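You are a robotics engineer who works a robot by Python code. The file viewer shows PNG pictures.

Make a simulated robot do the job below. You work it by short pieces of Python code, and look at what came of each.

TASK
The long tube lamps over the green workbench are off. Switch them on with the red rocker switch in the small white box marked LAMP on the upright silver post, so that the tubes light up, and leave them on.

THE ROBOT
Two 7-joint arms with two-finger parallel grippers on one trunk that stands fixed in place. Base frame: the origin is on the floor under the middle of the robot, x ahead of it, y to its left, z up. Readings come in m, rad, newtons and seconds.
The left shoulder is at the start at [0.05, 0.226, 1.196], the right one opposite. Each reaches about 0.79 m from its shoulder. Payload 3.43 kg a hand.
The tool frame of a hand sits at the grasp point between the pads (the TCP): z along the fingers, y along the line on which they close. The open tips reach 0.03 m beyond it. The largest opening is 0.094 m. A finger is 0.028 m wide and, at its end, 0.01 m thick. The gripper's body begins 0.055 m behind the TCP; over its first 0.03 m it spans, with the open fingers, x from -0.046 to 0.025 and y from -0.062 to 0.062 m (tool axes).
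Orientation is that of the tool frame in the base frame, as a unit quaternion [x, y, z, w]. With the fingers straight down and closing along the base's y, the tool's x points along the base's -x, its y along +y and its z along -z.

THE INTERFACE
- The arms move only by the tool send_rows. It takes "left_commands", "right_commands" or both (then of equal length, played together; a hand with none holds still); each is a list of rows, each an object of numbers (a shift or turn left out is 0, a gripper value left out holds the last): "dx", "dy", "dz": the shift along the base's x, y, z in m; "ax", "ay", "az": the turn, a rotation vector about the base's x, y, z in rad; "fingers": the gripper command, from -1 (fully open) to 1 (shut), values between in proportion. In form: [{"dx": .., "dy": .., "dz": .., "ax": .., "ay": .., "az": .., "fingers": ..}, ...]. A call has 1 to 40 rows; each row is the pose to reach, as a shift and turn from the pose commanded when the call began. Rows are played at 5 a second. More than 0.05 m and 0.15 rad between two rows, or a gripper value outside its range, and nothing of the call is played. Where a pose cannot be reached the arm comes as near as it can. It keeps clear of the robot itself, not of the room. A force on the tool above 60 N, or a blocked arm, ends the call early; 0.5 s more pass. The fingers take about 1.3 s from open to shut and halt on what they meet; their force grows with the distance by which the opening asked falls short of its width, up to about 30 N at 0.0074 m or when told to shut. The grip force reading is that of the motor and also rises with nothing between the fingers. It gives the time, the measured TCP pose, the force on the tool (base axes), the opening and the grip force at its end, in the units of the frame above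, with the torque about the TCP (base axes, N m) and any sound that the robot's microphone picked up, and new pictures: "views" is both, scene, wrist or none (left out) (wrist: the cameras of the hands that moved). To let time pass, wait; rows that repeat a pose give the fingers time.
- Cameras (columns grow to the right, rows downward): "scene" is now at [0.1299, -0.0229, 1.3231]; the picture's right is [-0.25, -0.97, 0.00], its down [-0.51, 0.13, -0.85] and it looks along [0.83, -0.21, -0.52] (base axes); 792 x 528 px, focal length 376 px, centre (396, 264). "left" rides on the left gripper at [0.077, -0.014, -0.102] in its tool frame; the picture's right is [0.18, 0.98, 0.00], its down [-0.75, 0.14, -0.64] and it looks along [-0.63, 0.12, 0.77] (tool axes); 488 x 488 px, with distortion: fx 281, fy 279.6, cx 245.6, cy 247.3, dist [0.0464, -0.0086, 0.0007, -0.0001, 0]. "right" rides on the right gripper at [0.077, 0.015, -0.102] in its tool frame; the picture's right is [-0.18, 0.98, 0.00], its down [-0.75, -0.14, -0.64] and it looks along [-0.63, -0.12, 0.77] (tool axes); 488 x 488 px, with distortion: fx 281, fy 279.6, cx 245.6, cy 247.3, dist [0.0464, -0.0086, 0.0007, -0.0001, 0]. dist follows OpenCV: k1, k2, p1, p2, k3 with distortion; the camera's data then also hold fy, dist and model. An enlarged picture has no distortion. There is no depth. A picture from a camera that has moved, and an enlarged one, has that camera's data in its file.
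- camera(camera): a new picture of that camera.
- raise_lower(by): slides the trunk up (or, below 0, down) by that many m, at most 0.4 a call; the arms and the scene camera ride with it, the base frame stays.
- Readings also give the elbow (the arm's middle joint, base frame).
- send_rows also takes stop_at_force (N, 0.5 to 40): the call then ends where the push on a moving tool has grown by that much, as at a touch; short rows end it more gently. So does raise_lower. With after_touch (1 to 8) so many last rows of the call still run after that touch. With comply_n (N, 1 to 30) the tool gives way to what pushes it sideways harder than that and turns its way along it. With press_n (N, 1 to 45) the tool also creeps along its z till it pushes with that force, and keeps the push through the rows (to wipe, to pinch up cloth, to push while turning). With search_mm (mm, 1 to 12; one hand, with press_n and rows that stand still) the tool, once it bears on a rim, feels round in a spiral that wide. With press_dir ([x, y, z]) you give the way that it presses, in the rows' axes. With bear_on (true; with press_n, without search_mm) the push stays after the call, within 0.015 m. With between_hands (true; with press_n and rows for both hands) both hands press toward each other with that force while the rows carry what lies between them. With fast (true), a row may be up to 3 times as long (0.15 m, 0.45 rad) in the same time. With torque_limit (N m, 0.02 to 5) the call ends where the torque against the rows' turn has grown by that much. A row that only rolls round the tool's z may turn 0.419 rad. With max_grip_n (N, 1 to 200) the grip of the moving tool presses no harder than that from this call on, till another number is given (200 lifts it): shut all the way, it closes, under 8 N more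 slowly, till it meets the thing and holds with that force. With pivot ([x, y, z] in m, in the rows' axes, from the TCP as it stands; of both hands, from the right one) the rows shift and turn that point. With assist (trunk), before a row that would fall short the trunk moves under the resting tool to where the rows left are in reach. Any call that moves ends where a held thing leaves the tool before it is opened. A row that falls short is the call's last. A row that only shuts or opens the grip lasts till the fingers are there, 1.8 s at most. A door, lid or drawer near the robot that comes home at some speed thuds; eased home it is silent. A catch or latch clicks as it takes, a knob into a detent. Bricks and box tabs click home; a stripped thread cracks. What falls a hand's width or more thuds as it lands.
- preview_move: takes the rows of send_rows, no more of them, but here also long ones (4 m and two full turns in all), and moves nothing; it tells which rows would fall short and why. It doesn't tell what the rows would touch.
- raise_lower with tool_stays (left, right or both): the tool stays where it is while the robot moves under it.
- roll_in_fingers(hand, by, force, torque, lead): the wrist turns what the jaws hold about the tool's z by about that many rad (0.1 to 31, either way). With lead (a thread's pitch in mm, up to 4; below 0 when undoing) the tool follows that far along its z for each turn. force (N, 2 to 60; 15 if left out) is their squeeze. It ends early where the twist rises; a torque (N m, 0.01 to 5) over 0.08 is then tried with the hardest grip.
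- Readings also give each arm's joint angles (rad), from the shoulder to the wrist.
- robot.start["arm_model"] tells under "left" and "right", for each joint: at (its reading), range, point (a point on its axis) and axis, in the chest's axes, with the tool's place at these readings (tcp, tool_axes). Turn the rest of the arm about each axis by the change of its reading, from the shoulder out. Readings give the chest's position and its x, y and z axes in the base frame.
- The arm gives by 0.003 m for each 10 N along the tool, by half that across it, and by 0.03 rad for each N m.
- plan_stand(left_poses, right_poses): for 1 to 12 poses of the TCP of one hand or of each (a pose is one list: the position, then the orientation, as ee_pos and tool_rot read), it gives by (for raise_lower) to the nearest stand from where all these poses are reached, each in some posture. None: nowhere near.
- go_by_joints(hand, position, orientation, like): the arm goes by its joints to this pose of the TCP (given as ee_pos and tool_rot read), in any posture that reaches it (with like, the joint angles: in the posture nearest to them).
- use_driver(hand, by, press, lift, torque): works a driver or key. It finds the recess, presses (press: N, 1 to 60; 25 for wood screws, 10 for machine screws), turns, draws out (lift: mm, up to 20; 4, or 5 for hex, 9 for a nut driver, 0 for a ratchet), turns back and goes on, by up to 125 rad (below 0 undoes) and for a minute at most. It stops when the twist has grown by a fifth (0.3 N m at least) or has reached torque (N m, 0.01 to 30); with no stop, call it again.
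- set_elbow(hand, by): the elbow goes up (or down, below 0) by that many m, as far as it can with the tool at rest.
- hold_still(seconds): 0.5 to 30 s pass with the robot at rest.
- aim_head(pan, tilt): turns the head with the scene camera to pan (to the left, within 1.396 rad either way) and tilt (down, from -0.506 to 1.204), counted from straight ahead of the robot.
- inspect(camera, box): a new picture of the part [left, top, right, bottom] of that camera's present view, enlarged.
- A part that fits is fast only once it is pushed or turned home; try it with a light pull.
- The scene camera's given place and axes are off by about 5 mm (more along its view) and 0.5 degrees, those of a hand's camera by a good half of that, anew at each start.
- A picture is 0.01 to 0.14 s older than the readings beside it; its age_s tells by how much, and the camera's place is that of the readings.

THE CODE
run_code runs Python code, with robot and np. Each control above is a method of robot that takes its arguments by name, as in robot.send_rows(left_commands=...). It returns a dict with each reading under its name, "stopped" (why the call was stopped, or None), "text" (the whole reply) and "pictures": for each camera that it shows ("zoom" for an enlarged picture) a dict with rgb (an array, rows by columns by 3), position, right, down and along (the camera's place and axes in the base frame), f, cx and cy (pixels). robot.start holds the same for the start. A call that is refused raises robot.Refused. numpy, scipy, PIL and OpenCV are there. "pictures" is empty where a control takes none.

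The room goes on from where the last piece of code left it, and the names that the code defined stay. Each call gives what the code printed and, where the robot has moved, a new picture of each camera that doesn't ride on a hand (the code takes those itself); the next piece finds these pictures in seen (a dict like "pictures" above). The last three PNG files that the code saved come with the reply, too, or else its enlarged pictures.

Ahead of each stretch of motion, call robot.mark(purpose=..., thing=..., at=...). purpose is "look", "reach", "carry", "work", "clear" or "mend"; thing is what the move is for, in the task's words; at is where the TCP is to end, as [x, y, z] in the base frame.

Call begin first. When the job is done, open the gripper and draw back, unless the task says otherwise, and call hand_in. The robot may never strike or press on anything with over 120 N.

Request:
begin()

```text
The code runs in /workdir/runs/start0.
t: 0.0
left_ee_pos: [0.3697, 0.1755, 1.2881]
left_tool_rot: [0.0, 1.0, 0.0, 0.0]
left_wrist_force: [0.3, 0.5, 0.1]
left_wrist_torque: [-0.02, -0.04, 0.0]
left_width: 0.0941
left_gripper_force: 0.1
left_joint angles: [2.321, 0.707, -1.611, 1.679, 2.215, -1.932, 1.084]
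left_elbow: [0.227, 0.4102, 1.3614]
right_ee_pos: [0.3148, -0.1439, 1.2631]
right_tool_rot: [0.001, 1.0, 0.002, 0.0]
right_wrist_force: [0.1, -0.4, -0.6]
right_wrist_torque: [-0.01, 0.01, 0.0]
right_width: 0.0939
right_gripper_force: 0.0
right_joint angles: [2.054, 0.675, -1.218, 1.908, -0.941, 2.011, -1.693]
right_elbow: [0.2684, -0.4001, 1.3146]
trunk travel left (down, up): [-0.223, 0.043]
chest position: [0.0003, 0.0003, 1.1949]
chest axes: [[1.0, -0.0002, 0.0], [0.0002, 1.0, 0.0], [0.0, 0.0, 1.0]]
head pan, tilt: [-0.25, 0.552]
at 0 s; pictures: scene
```

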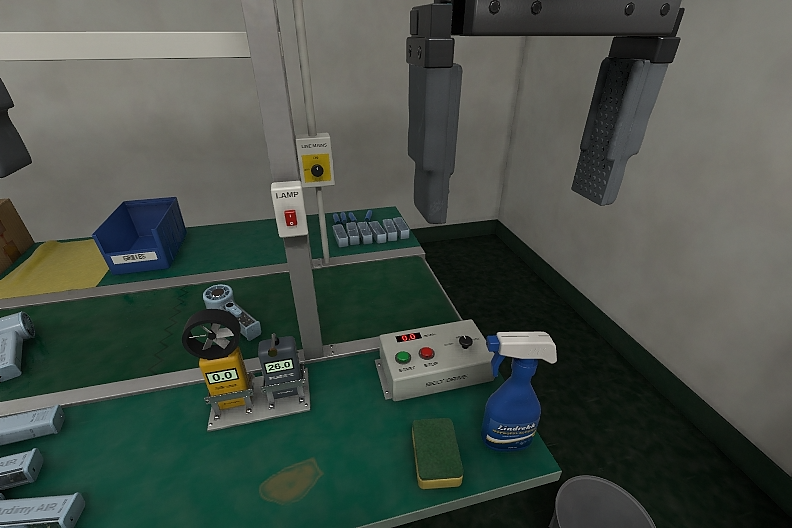

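```python
from PIL import Image
print(robot.start.keys())
print(robot.start['arm_model'])
z=robot.inspect(camera='scene', box=[250,170,340,250])
print(z['text'])
p=z['pictures']['zoom']; print({k:v for k,v in p.items() if k!='rgb'}, p['rgb'].shape)
Image.fromarray(p['rgb']).save('z0.png')
z0=p
for c in ['left','right']:
    r=robot.camera(camera=c)
    p=r['pictures'][c]; print({k:v for k,v in p.items() if k!='rgb'})
    Image.fromarray(p['rgb']).save(c+'.png')
```

```text
dict_keys(['stopped', 'text', 't', 'left_ee_pos', 'left_tool_rot', 'left_wrist_force', 'left_wrist_torque', 'left_width', 'left_gripper_force', 'left_joint angles', 'left_elbow', 'right_ee_pos', 'right_tool_rot', 'right_wrist_force', 'right_wrist_torque', 'right_width', 'right_gripper_force', 'right_joint angles', 'right_elbow', 'trunk travel left (down, up)', 'chest position', 'chest axes', 'head pan, tilt', 'pictures', 'arm_model'])
{'left': {'at': [2.32111, 0.70756, -1.61024, 1.67831, 2.21412, -1.93243, 1.08402], 'range': [[-1.15192, 2.96706], [-0.40143, 2.56563], [-2.56563, 2.56563], [0.03491, 2.51327], [-2.86234, 2.86234], [-2.00713, 2.00713], [-3.00197, 3.00197]], 'point': [[0.05, 0.1612, 0.0], [0.05, 0.2256, 0.0], [0.1007, 0.2849, 0.0472], [0.2289, 0.4079, 0.1657], [0.2824, 0.3416, 0.2104], [0.3702, 0.1767, 0.2816], [0.3703, 0.1766, 0.2266]], 'axis': [[0.0, -1.0, 0.0], [-0.6819, 0.0, 0.7314], [-0.5559, -0.6499, -0.5182], [0.6626, 0.03, -0.7484], [-0.4394, 0.8247, -0.356], [-0.8827, -0.4699, 0.0011], [-0.0002, 0.0026, 1.0]], 'slides': [False, False, False, False, False, False, False], 'tcp': [0.3703, 0.1762, 0.0916], 'tool_axes': [[-1.0, -0.0023, -0.0002], [-0.0023, 1.0, -0.0026], [0.0002, -0.0026, -1.0]]}, 'right': {'at': [2.05355, 0.67614, -1.21754, 1.90834, -0.94091, 2.00992, -1.69314], 'range':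 [[-1.15192, 2.96706], [-0.40143, 2.56563], [-2.56563, 2.56563], [0.03491, 2.51327], [-2.86234, 2.86234], [-2.00713, 2.00713], [-3.00197, 3.00197]], 'point': [[0.05, -0.1612, 0.0], [0.05, -0.2256, 0.0], [0.113, -0.2827, 0.033], [0.2671, -0.4011, 0.1216], [0.2929, -0.3236, 0.1724], [0.315, -0.1441, 0.2576], [0.315, -0.1441, 0.2026]], 'axis': [[0.0, -1.0, 0.0], [0.4642, 0.0, -0.8857], [0.6908, -0.6258, 0.3621], [-0.6273, -0.2699, 0.7305], [0.1104, 0.8977, 0.4265], [-0.9925, 0.1224, -0.0006], [0.0008, 0.0013, -1.0]], 'slides': [False, False, False, False, False, False, False], 'tcp': [0.3151, -0.1439, 0.0676], 'tool_axes': [[-1.0, 0.0003, -0.0008], [0.0003, 1.0, 0.0013], [0.0008, 0.0013, -1.0]]}}
6.60 times; it has an f, cx and cy of its own
{'position': array([ 0.1299, -0.0229,  1.3231]), 'right': array([-0.2466, -0.9691,  0.    ]), 'down': array([-0.5076,  0.1292, -0.8519]), 'along': array([ 0.8256, -0.2101, -0.5237]), 'f': 2482.2, 'cx': 1062.6, 'cy': 620.4, 'age_s': 0.129} (528, 792, 3)
{'position': array([0.2916, 0.1601, 1.3897]), 'right': array([-0.1846,  0.9828, -0.0029]), 'down': array([0.7537, 0.1434, 0.6414]), 'along': array([ 0.6308,  0.1161, -0.7672]), 'f': 281.0, 'cx': 245.6, 'cy': 247.3, 'fy': 279.6, 'dist': array([ 0.0464, -0.0086,  0.0007, -0.0001,  0.    ]), 'model': 'radial', 'age_s': 0.11}
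{'position': array([ 0.2366, -0.1295,  1.365 ]), 'right': array([1.832e-01, 9.831e-01, 7.000e-04]), 'down': array([ 0.7533, -0.1408,  0.6424]), 'along': array([ 0.6317, -0.1171, -0.7663]), 'f': 281.0, 'cx': 245.6, 'cy': 247.3, 'fy': 279.6, 'dist': array([ 0.0464, -0.0086,  0.0007, -0.0001,  0.    ]), 'model': 'radial', 'age_s': 0.103}
at 0 s; pictures: z0.png, left.png, right.png
```

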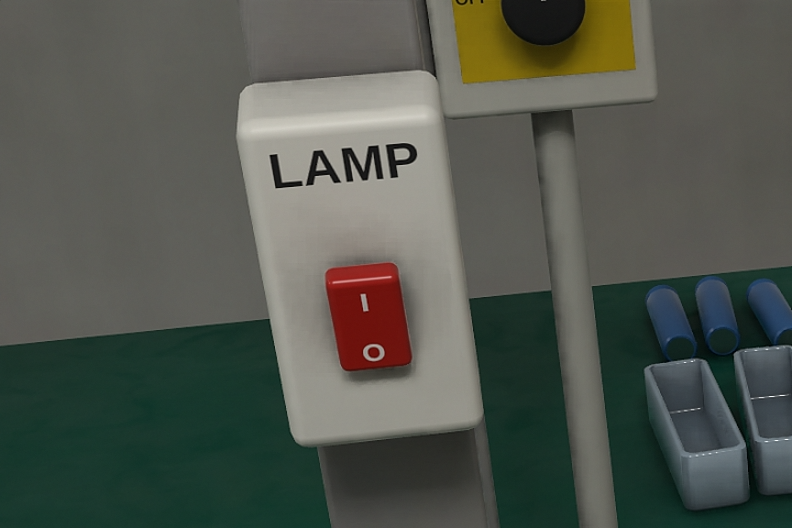

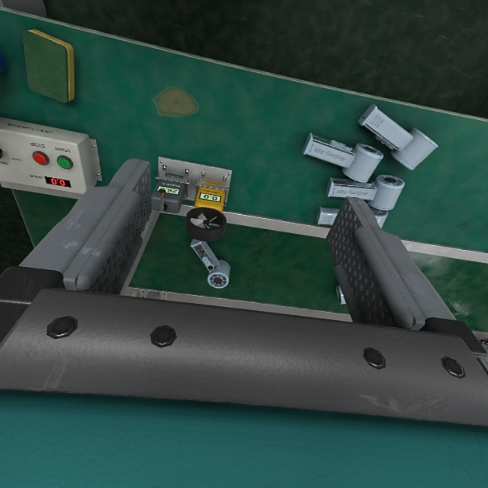

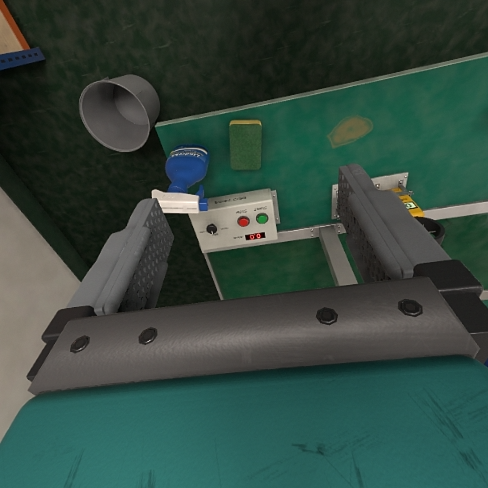

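```python
import cv2
def ray(p,u,v):
    if 'dist' in p and p.get('dist') is not None:
        K=np.array([[p['f'],0,p['cx']],[0,p.get('fy',p['f']),p['cy']],[0,0,1]])
        x,y=cv2.undistortPoints(np.array([[[u,v]]],float),K,np.array(p['dist'],float))[0,0]
    else:
        x,y=(u-p['cx'])/p['f'],(v-p['cy'])/p['f']
    d=np.array(p['along'])+x*np.array(p['right'])+y*np.array(p['down'])
    return np.array(p['position']),d/np.linalg.norm(d)
def tri(rs):
    A=np.zeros((3,3));b=np.zeros(3)
    for o,d in rs:
        M=np.eye(3)-np.outer(d,d);A+=M;b+=M@o
    X=np.linalg.solve(A,b)
    return X,[np.linalg.norm(np.cross(X-o,d)) for o,d in rs]
def proj(p,X):
    v=np.array(X)-p['position']
    x,y=v@p['right']/(v@p['along']),v@p['down']/(v@p['along'])
    if p.get('dist') is not None:
        k1,k2,p1,p2,k3=p['dist'];r2=x*x+y*y
        s=1+k1*r2+k2*r2*r2
        x,y=x*s+2*p1*x*y+p2*(r2+2*x*x),y*s+p1*(r2+2*y*y)+2*p2*x*y
    return np.array([p['cx']+p['f']*x,p['cy']+p.get('fy',p['f'])*y])
S=robot.camera(camera='scene')['pictures']['scene']
L=robot.camera(camera='left')['pictures']['left']
R_=robot.camera(camera='right')['pictures']['right']
print(tri([ray(S,402.5,357),ray(L,65,161),ray(R_,262,217)]))
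zs=robot.inspect(camera='scene', box=[260,310,380,390])['pictures']['zoom']
zr=robot.inspect(camera='right', box=[290,205,380,295])['pictures']['zoom']
Image.fromarray(zs['rgb']).save('zs.png');Image.fromarray(zr['rgb']).save('zr.png')
print(zr['rgb'].shape)
```

```text
(array([ 0.59263523, -0.15554832,  0.83416942]), [np.float64(0.0029286714472459975), np.float64(0.0009399508099435312), np.float64(0.0022105167946519597)])
(488, 488, 3)
at 0 s; pictures: zs.png, zr.png
```

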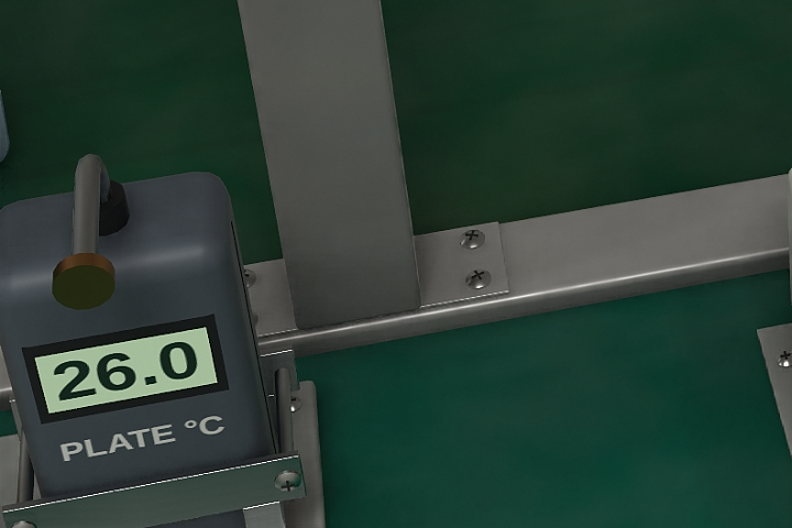

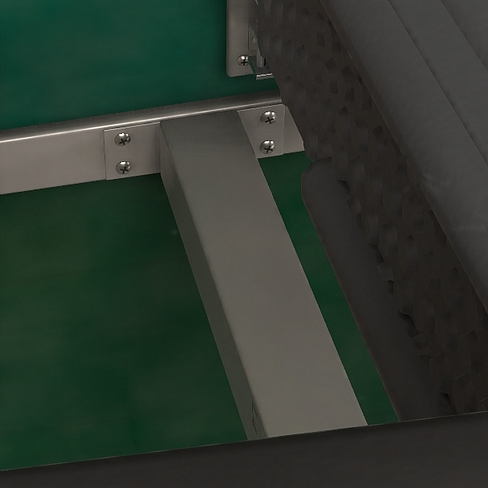

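```python
for a,b in [((478,278),(123,139)),((472,238),(123,167)),((420,308),(161,121)),((297,330),(237,110)),((247,276),(267,147))]:
    print(tri([ray(zs,*a),ray(zr,*b)]))
# bench direction
def onz(p,u,v,z):
    o,d=ray(p,u,v);return o+d*(z-o[2])/d[2]
for uv in [(0,402),(200,369),(378,338),(0,299),(423,247)]:
    print(uv,onz(S,*uv,0.79))
for uv in [(364,303),(373,352),(238,135),(441,120),(300,446),(480,428)]:
    o,d=ray(z0,*uv)
    print(uv,d,[np.round(o+d*(x-o[0])/d[0],4) for x in (0.64,0.66,0.68,0.70)])
```

```text
(array([ 0.71107562, -0.03603943,  0.76041441]), [np.float64(0.0009811822068673426), np.float64(0.0009811822068674508)])
(array([ 0.72933494, -0.03631484,  0.76004626]), [np.float64(0.0013128835594271408), np.float64(0.0013128835594270224)])
(array([ 0.70467534, -0.01716273,  0.75857612]), [np.float64(0.0008024211970177281), np.float64(0.0008024211970177321)])
(array([0.70664995, 0.02019524, 0.75642341]), [np.float64(0.0010308250545658754), np.float64(0.0010308250545657813)])
(array([0.72812613, 0.03382232, 0.76186868]), [np.float64(0.0010765873211127513), np.float64(0.0010765873211126642)])
(0, 402) [0.7029787  0.52384221 0.79      ]
(200, 369) [0.69860791 0.2088148  0.79      ]
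(378, 338) [ 0.69863591 -0.12954702  0.79      ]
(0, 299) [1.04761724 0.70410495 0.79      ]
(423, 247) [ 1.04277528 -0.33660155  0.79      ]
(364, 303) [ 0.91708001  0.04406825 -0.39626033] [array([0.64  , 0.0016, 1.1027]), array([0.66  , 0.0026, 1.094 ]), array([0.68  , 0.0035, 1.0854]), array([0.7   , 0.0045, 1.0768])]
(373, 352) [ 0.90943326  0.04328027 -0.41359153] [array([0.64  , 0.0014, 1.0911]), array([0.66  , 0.0023, 1.082 ]), array([0.68  , 0.0033, 1.0729]), array([0.7   , 0.0042, 1.0638])]
(238, 135) [ 0.93938819  0.08077932 -0.33320343] [array([0.64  , 0.021 , 1.1422]), array([0.66  , 0.0227, 1.1351]), array([0.68  , 0.0244, 1.128 ]), array([0.7   , 0.0261, 1.1209])]
(441, 120) [ 0.94217443  0.00622492 -0.33506506] [array([ 0.64  , -0.0195,  1.1417]), array([ 0.66  , -0.0194,  1.1346]), array([ 0.68  , -0.0193,  1.1275]), array([ 0.7   , -0.0191,  1.1204])]
(300, 446) [ 0.89368693  0.0749231  -0.44239146] [array([0.64  , 0.0199, 1.0706]), array([0.66  , 0.0215, 1.0607]), array([0.68  , 0.0232, 1.0508]), array([0.7   , 0.0249, 1.0409])]
(480, 428) [ 0.89585386  0.00712939 -0.4442916 ] [array([ 0.64  , -0.0188,  1.0701]), array([ 0.66  , -0.0187,  1.0602]), array([ 0.68  , -0.0185,  1.0503]), array([ 0.7   , -0.0184,  1.0404])]
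at 0 s; pictures: none, as the robot has not moved
```

```python
from scipy.spatial.transform import Rotation as Rot
zf=robot.inspect(camera='scene', box=[390,40,690,240])['pictures']['zoom']
zt=robot.inspect(camera='scene', box=[0,0,330,220])['pictures']['zoom']
Image.fromarray(zf['rgb']).save('zf.png');Image.fromarray(zt['rgb']).save('zt.png')
st=robot.start
def rows_to(p0,q0,p1,R1,n,f=None):
    rv=(R1*Rot.from_quat(q0).inv()).as_rotvec();d=np.array(p1)-np.array(p0);out=[]
    for i in range(1,n+1):
        s=i/n; s=s*s*(3-2*s)
        r=dict(zip(['dx','dy','dz','ax','ay','az'],map(float,list(d*s)+list(rv*s))))
        if f is not None:r['fingers']=f
        out.append(r)
    return out
Rd=Rot.from_quat([0,1,0,0])
for hand,sg in (('left',-1),('right',1)):
  for pitch in (90,75,65):
    for yaw in (0,15):
        R1=Rot.from_euler('z',sg*yaw,degrees=True)*Rot.from_euler('y',-pitch,degrees=True)*Rd
        p1=np.array([0.62,0.003,1.10])-0.03*R1.apply([0,0,1])
        r=robot.preview_move(**{hand+'_commands':rows_to(st[hand+'_ee_pos'],st[hand+'_tool_rot'],p1,R1,18)})
        print(hand,pitch,yaw,r['text'])
```

```text
left 90 0 every row is in reach
left 90 15 every row is in reach
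left 75 0 every row is in reach
left 75 15 every row is in reach
left 65 0 every row is in reach
left 65 15 every row is in reach
right 90 0 every row is in reach
right 90 15 right hand would fall short: row 14, 15, 16, 17, 18 (row 14: joint 5 at its end (1 is at the shoulder); short by 0.005 m and 0.017 rad; another posture of the arm reaches the last pose; with assist the robot looks for a place from which the rows are in reach)
right 75 0 every row is in reach
right 75 15 every row is in reach
right 65 0 every row is in reach
right 65 15 every row is in reach
at 0 s; pictures: scene, zf.png, zt.png
```

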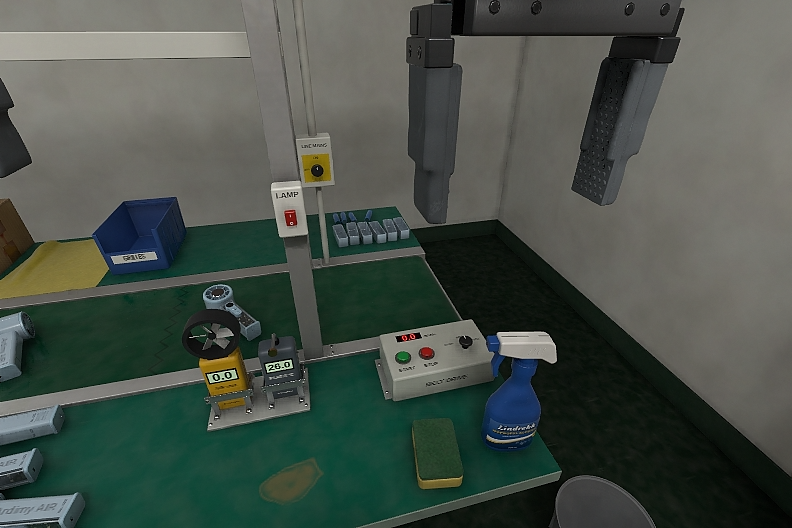

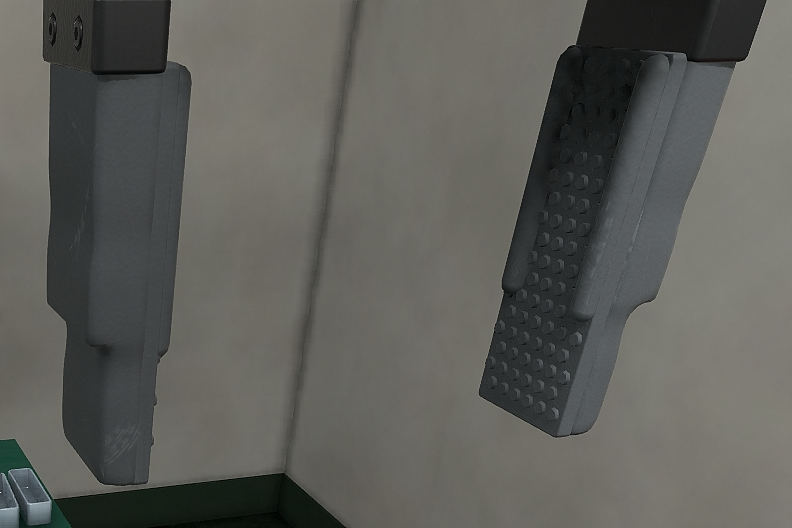

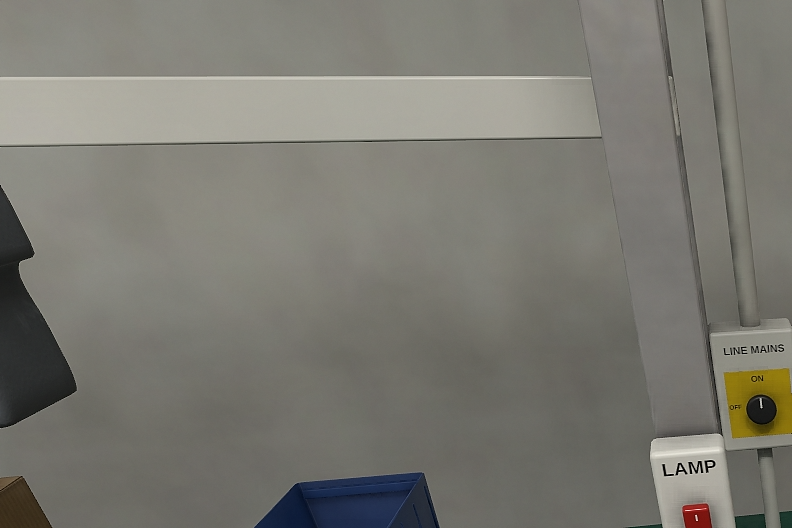

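```python
def ony(p,u,v,y):
    o,d=ray(p,u,v);return o+d*(y-o[1])/d[1]
def onx(p,u,v,x):
    o,d=ray(p,u,v);return o+d*(x-o[0])/d[0]
for uv in [(479,395),(556,437),(503,292),(580,321)]:
    print(uv,ony(zf,*uv,-0.191)-st['right_ee_pos'])
for uv in [(556,437),(590,430),(147,484),(103,484),(65,437)]:
    print(uv,onz(zf,*uv,1.2331)-st['right_ee_pos'])
z1=robot.inspect(camera='scene', box=[268,200,313,236])['pictures']['zoom']
Image.fromarray(z1['rgb']).save('z1.png')
```

```text
(479, 395) [ 0.01331493 -0.0471     -0.0268153 ]
(556, 437) [-0.01393142 -0.0471     -0.02682522]
(503, 292) [ 0.01407376 -0.0471     -0.0019006 ]
(580, 321) [-0.01093979 -0.0471     -0.00160424]
(556, 437) [-0.00767992 -0.05324661 -0.03      ]
(590, 430) [-0.00605369 -0.06392919 -0.03      ]
(147, 484) [-0.00806632  0.04756329 -0.03      ]
(103, 484) [-0.00578729  0.05651952 -0.03      ]
(65, 437) [ 0.02037337  0.05699849 -0.03      ]
at 0 s; pictures: z1.png
```

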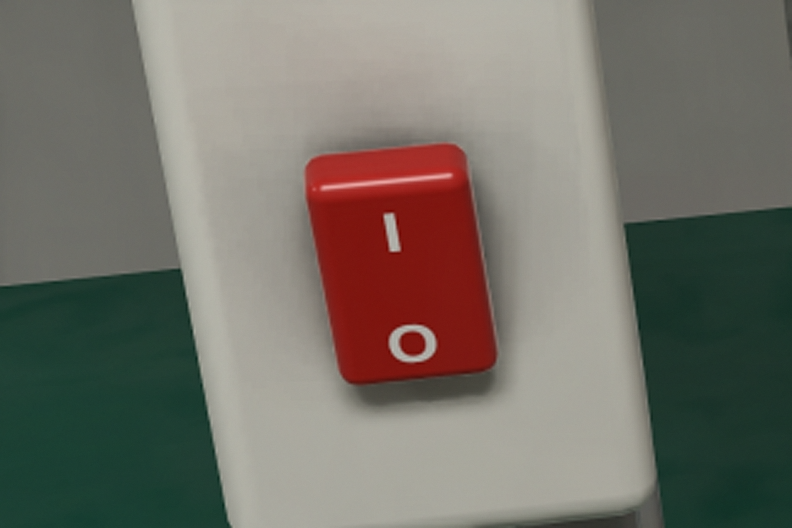

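```python
R1=Rot.from_euler('y',-90,degrees=True)*Rd
p1=[0.592,0.003,1.107]
robot.mark(purpose='reach',thing='red rocker switch in the LAMP box',at=p1)
rows=rows_to(st['left_ee_pos'],st['left_tool_rot'],p1,R1,17,1.0)
r=robot.send_rows(left_commands=rows,views='both')
print(r['text'])
L1=r['pictures']['left'];S1=r['pictures']['scene']
Image.fromarray(L1['rgb']).save('left.png')
u,v=proj(L1,[0.663,0.003,1.09]);print(u,v)
zl=robot.inspect(camera='left',box=[int(u-50),int(v-40),int(u+50),int(v+60)])['pictures']['zoom']
Image.fromarray(zl['rgb']).save('zl.png')
print({k:v for k,v in zl.items() if k!='rgb'})
```

```text
t: 3.8
left_ee_pos: [0.593, 0.0042, 1.1066]
left_tool_rot: [0.001, 0.707, -0.003, 0.707]
left_wrist_force: [-0.2, -1.0, 0.2]
left_wrist_torque: [-0.02, 0.02, 0.0]
left_width: 0.0
left_gripper_force: 23.4
left_joint angles: [1.817, 0.136, -2.155, 1.698, 0.131, -1.445, 2.143]
left_elbow: [0.3446, 0.2478, 1.2583]
right_ee_pos: [0.3148, -0.1439, 1.2631]
right_tool_rot: [0.001, 1.0, 0.002, 0.001]
right_wrist_force: [0.5, -0.7, 0.0]
right_wrist_torque: [-0.01, -0.03, -0.02]
right_width: 0.0939
right_gripper_force: 0.1
right_joint angles: [2.053, 0.677, -1.218, 1.909, -0.941, 2.009, -1.693]
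right_elbow: [0.2684, -0.4001, 1.3146]
left joints allow a turn about the tool's z of: [5.585, -2.269]
trunk travel left (down, up): [-0.223, 0.043]
chest position: [0.0004, 0.0002, 1.1951]
chest axes: [[1.0, 0.0, -0.0001], [0.0, 1.0, 0.0001], [0.0001, -0.0001, 1.0]]
head pan, tilt: [-0.25, 0.552]
250.2654696645372 145.71538861980522
{'position': array([ 0.4901, -0.011 ,  1.0286]), 'right': array([ 0.0037,  0.9822, -0.1878]), 'down': array([-0.6411,  0.1465,  0.7533]), 'along': array([0.7674, 0.1176, 0.6303]), 'f': 1373.9, 'cx': 222.5, 'cy': 693.5, 'age_s': 0.099}
at 4 s; pictures: scene, left.png, zl.png
```

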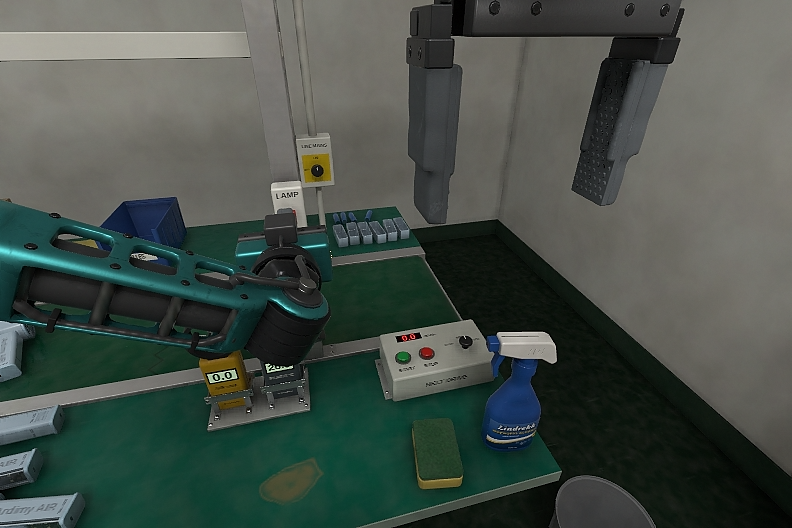

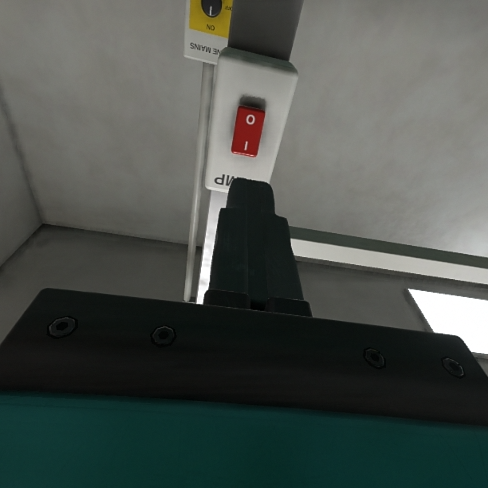

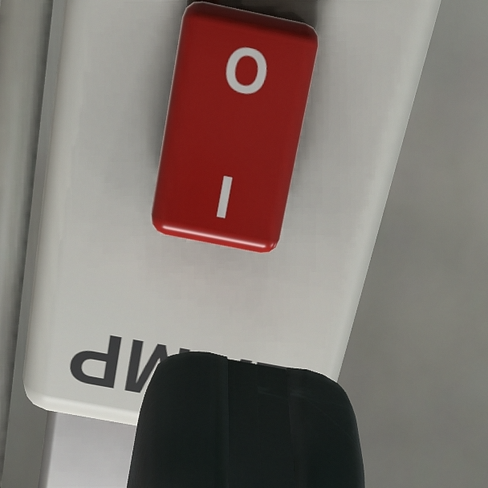

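```python
for n,a,b in [('I',(392,232),(224,197)),('O',(412,343),(246,71)),('topL',(310,195),(276,248)),('topR',(465,182),(154,228)),('botL',(343,382),(317,35)),('botR',(496,369),(186,12))]:
    print(n,tri([ray(z1,*a),ray(zl,*b)]))
tcp=np.array(r['left_ee_pos']);Rt=Rot.from_quat(r['left_tool_rot'])
for y in (-0.01,0,0.01):
    X=tcp+Rt.apply([0.014,y,0.03]);print(X,proj(zl,X))
for uv in [(170,354),(255,360),(335,378)]:
    print(uv,onx(zl,*uv,0.623))
zu=robot.inspect(camera='left',box=[280,170,488,378])['pictures']['zoom']
Image.fromarray(zu['rgb']).save('zu.png')
```

```text
I (array([0.66605038, 0.00165415, 1.09162231]), [np.float64(0.0010762943469450532), np.float64(0.0010762943469450486)])
O (array([0.67033466, 0.00165388, 1.07727769]), [np.float64(0.001063416819062749), np.float64(0.00106341681906277)])
topL (array([0.66557231, 0.00925735, 1.09670874]), [np.float64(0.000764131478955797), np.float64(0.0007641314789557841)])
topR (array([ 0.66463464, -0.00639526,  1.09679166]), [np.float64(0.0012373922642002686), np.float64(0.001237392264200265)])
botL (array([0.67349625, 0.00948395, 1.07229566]), [np.float64(0.0008704669763985658), np.float64(0.0008704669763986111)])
botR (array([ 0.67206961, -0.0065056 ,  1.07250251]), [np.float64(0.001336151563425483), np.float64(0.001336151563425489)])
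[ 0.62294283 -0.00600913  1.09262858] [158.74114183 345.41245626]
[0.62299941 0.00399067 1.0926003 ] [252.9769604  361.73471134]
[0.62305598 0.01399047 1.09257201] [345.6541084  377.78699456]
(170, 354) [ 0.623      -0.00470205  1.0933977 ]
(255, 360) [0.623      0.00415615 1.09237904]
(335, 378) [0.623      0.01287811 1.09279468]
at 4 s; pictures: zu.png
```

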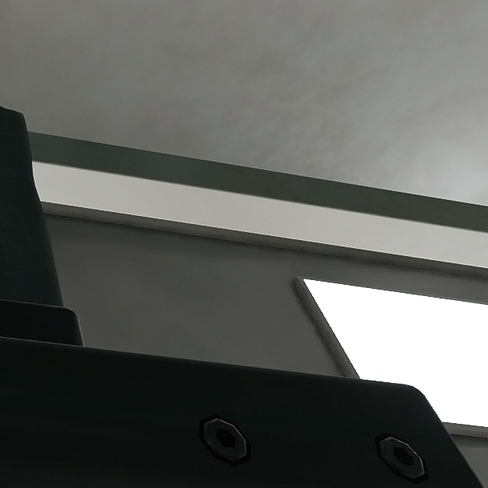

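```python
robot.mark(purpose='work',thing='red rocker switch in the LAMP box',at=[0.642,0.002,1.1055])
xs=list(np.arange(0.005,0.036,0.005))+[0.039]+list(np.arange(0.042,0.0545,0.002))
rows=[dict(dx=float(x),dy=-0.0015*min(1,x/0.03),dz=-0.001*min(1,x/0.03)) for x in xs]
r=robot.send_rows(left_commands=rows,stop_at_force=9,views='both')
print(r['stopped']);print(r['text'])
L2=r['pictures']['left'];S2=r['pictures']['scene']
Image.fromarray(L2['rgb']).save('left.png')
u,v=proj(L2,[0.668,0.002,1.085])
zl2=robot.inspect(camera='left',box=[int(u-60),int(v-60),int(u+60),int(v+60)])['pictures']['zoom']
Image.fromarray(zl2['rgb']).save('zl.png')
print(S1['rgb'][440:500,100:240].mean((0,1)),S2['rgb'][440:500,100:240].mean((0,1)))
```

```text
stopped in row 13 (left hand): the force on the tool changed by as much as was asked; the commanded pose now lies on the row's line, as far along as the tool got
t: 6.8
left_ee_pos: [0.6341, 0.0019, 1.1051]
left_tool_rot: [0.0, 0.708, -0.004, 0.706]
left_wrist_force: [-3.1, -0.4, 1.7]
left_wrist_torque: [0.01, 0.01, 0.0]
left_width: 0.0
left_gripper_force: 23.1
left_joint angles: [1.798, 0.099, -2.171, 1.513, 0.134, -1.3, 2.143]
left_elbow: [0.3491, 0.2381, 1.2532]
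right_ee_pos: [0.3148, -0.1439, 1.2627]
right_tool_rot: [0.001, 1.0, 0.002, 0.001]
right_wrist_force: [0.6, 0.1, 0.2]
right_wrist_torque: [0.0, 0.02, 0.01]
right_width: 0.0939
right_gripper_force: 0.0
right_joint angles: [2.054, 0.675, -1.216, 1.908, -0.941, 2.011, -1.693]
right_elbow: [0.2684, -0.4001, 1.3146]
left joints allow a turn about the tool's z of: [5.411, -2.443]
trunk travel left (down, up): [-0.223, 0.043]
chest position: [-0.0002, 0.0002, 1.1946]
chest axes: [[1.0, 0.0, 0.0006], [0.0, 1.0, 0.0001], [-0.0006, -0.0001, 1.0]]
head pan, tilt: [-0.25, 0.552]
heard: click
stopped in row 13 (left hand): the force on the tool changed by as much as was asked; the commanded pose now lies on the row's line, as far along as the tool got
[22.92642857 67.09202381 53.43619048] [ 60.88892857 141.78952381 117.79952381]
at 7 s; pictures: scene, left.png, zl.png
```

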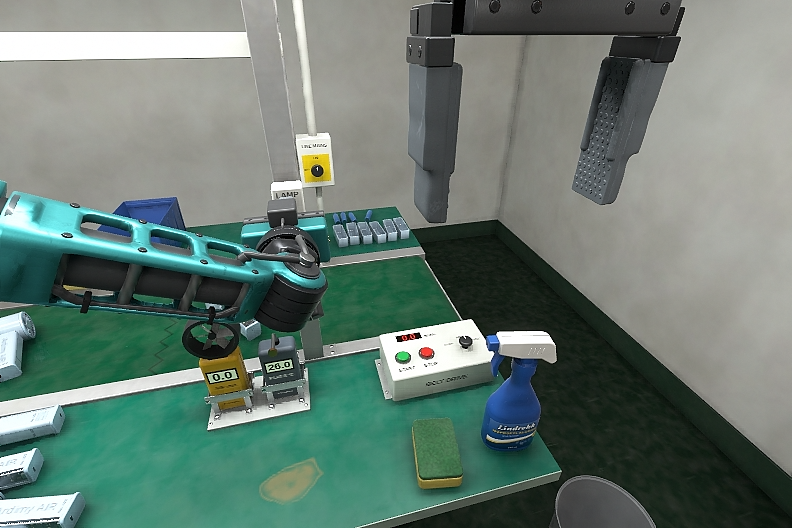

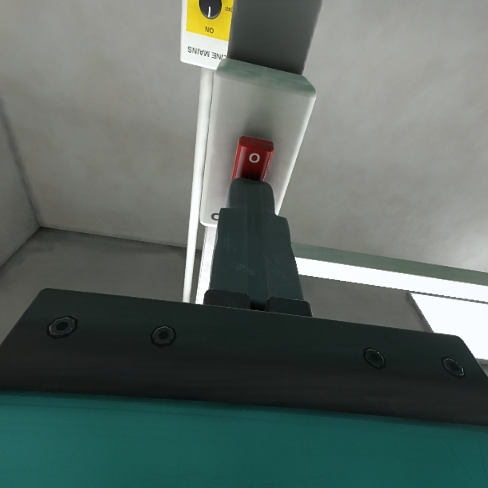

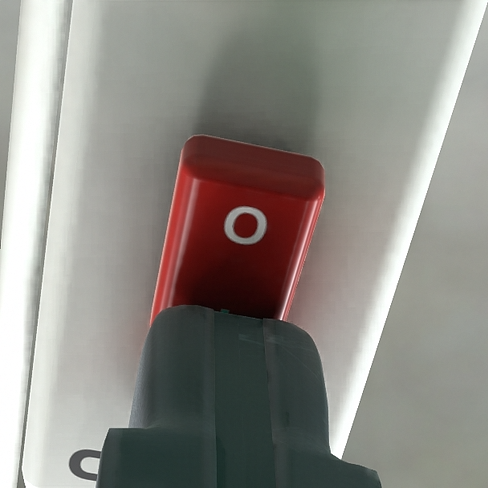

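```python
n=9;rows=[]
for i in range(1,n+1):
    s=i/n;s=s*s*(3-2*s)
    rows.append(dict(dx=-0.13*s,dy=0.10*s*s,dz=0.02*s*s,fingers=1.0 if i<3 else -1.0))
pv=robot.preview_move(left_commands=rows);print(pv['text'])
if 'every row' in pv['text']:
    robot.mark(purpose='clear',thing='red rocker switch in the LAMP box',at=[0.504,0.102,1.125])
    r=robot.send_rows(left_commands=rows,views='both')
    print(r['text'])
    Image.fromarray(r['pictures']['left']['rgb']).save('left.png')
    z3=robot.inspect(camera='scene', box=[240,125,360,245])['pictures']['zoom']
    Image.fromarray(z3['rgb']).save('z3.png')
    print(r['pictures']['scene']['rgb'][440:500,100:240].mean((0,1)))
```

```text
every row is in reach
t: 9.0
left_ee_pos: [0.5053, 0.1006, 1.1255]
left_tool_rot: [0.0, 0.708, -0.003, 0.706]
left_wrist_force: [0.0, -0.1, -0.7]
left_wrist_torque: [0.01, 0.0, 0.0]
left_width: 0.0936
left_gripper_force: 0.1
left_joint angles: [1.927, 0.485, -2.206, 2.224, 0.019, -1.623, 2.129]
left_elbow: [0.3145, 0.354, 1.2812]
right_ee_pos: [0.3153, -0.1439, 1.2634]
right_tool_rot: [0.001, 1.0, 0.002, 0.0]
right_wrist_force: [0.3, -0.3, -0.3]
right_wrist_torque: [-0.02, -0.02, -0.01]
right_width: 0.0939
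right_gripper_force: 0.0
right_joint angles: [2.053, 0.677, -1.216, 1.909, -0.941, 2.011, -1.693]
right_elbow: [0.2684, -0.4001, 1.3146]
left joints allow a turn about the tool's z of: [5.585, -2.618]
trunk travel left (down, up): [-0.223, 0.043]
chest position: [0.0003, 0.0002, 1.1951]
chest axes: [[1.0, 0.0, 0.0], [0.0, 1.0, 0.0001], [0.0, -0.0001, 1.0]]
head pan, tilt: [-0.25, 0.552]
[ 52.90011905 118.44630952  99.26940476]
at 9 s; pictures: scene, left.png, z3.png
```

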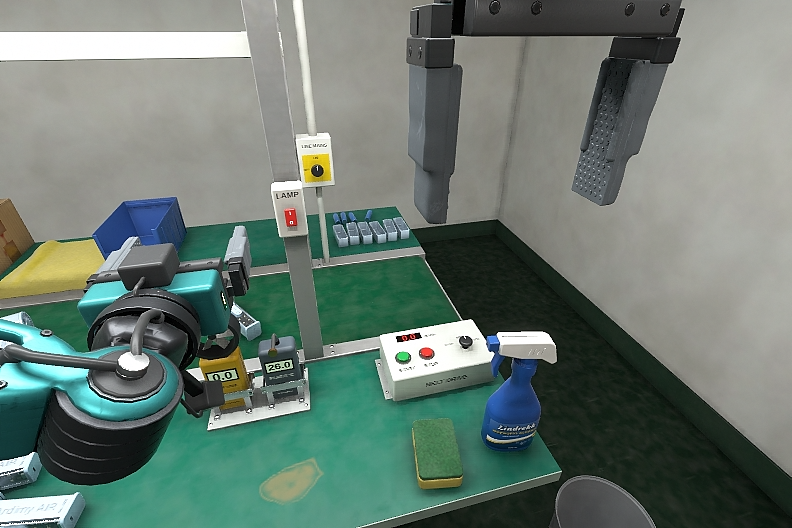

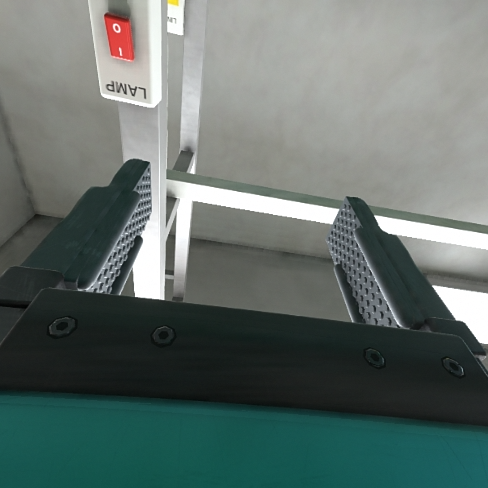

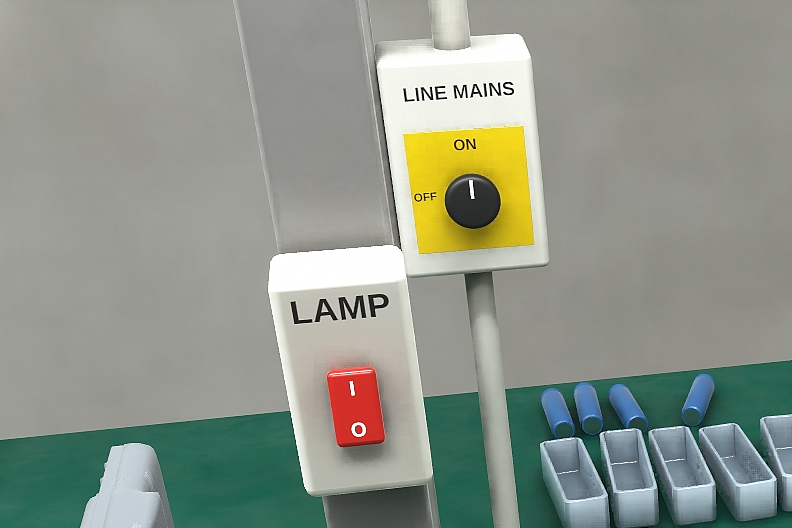

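Request:
hand_in()

```text
Handed in.
```

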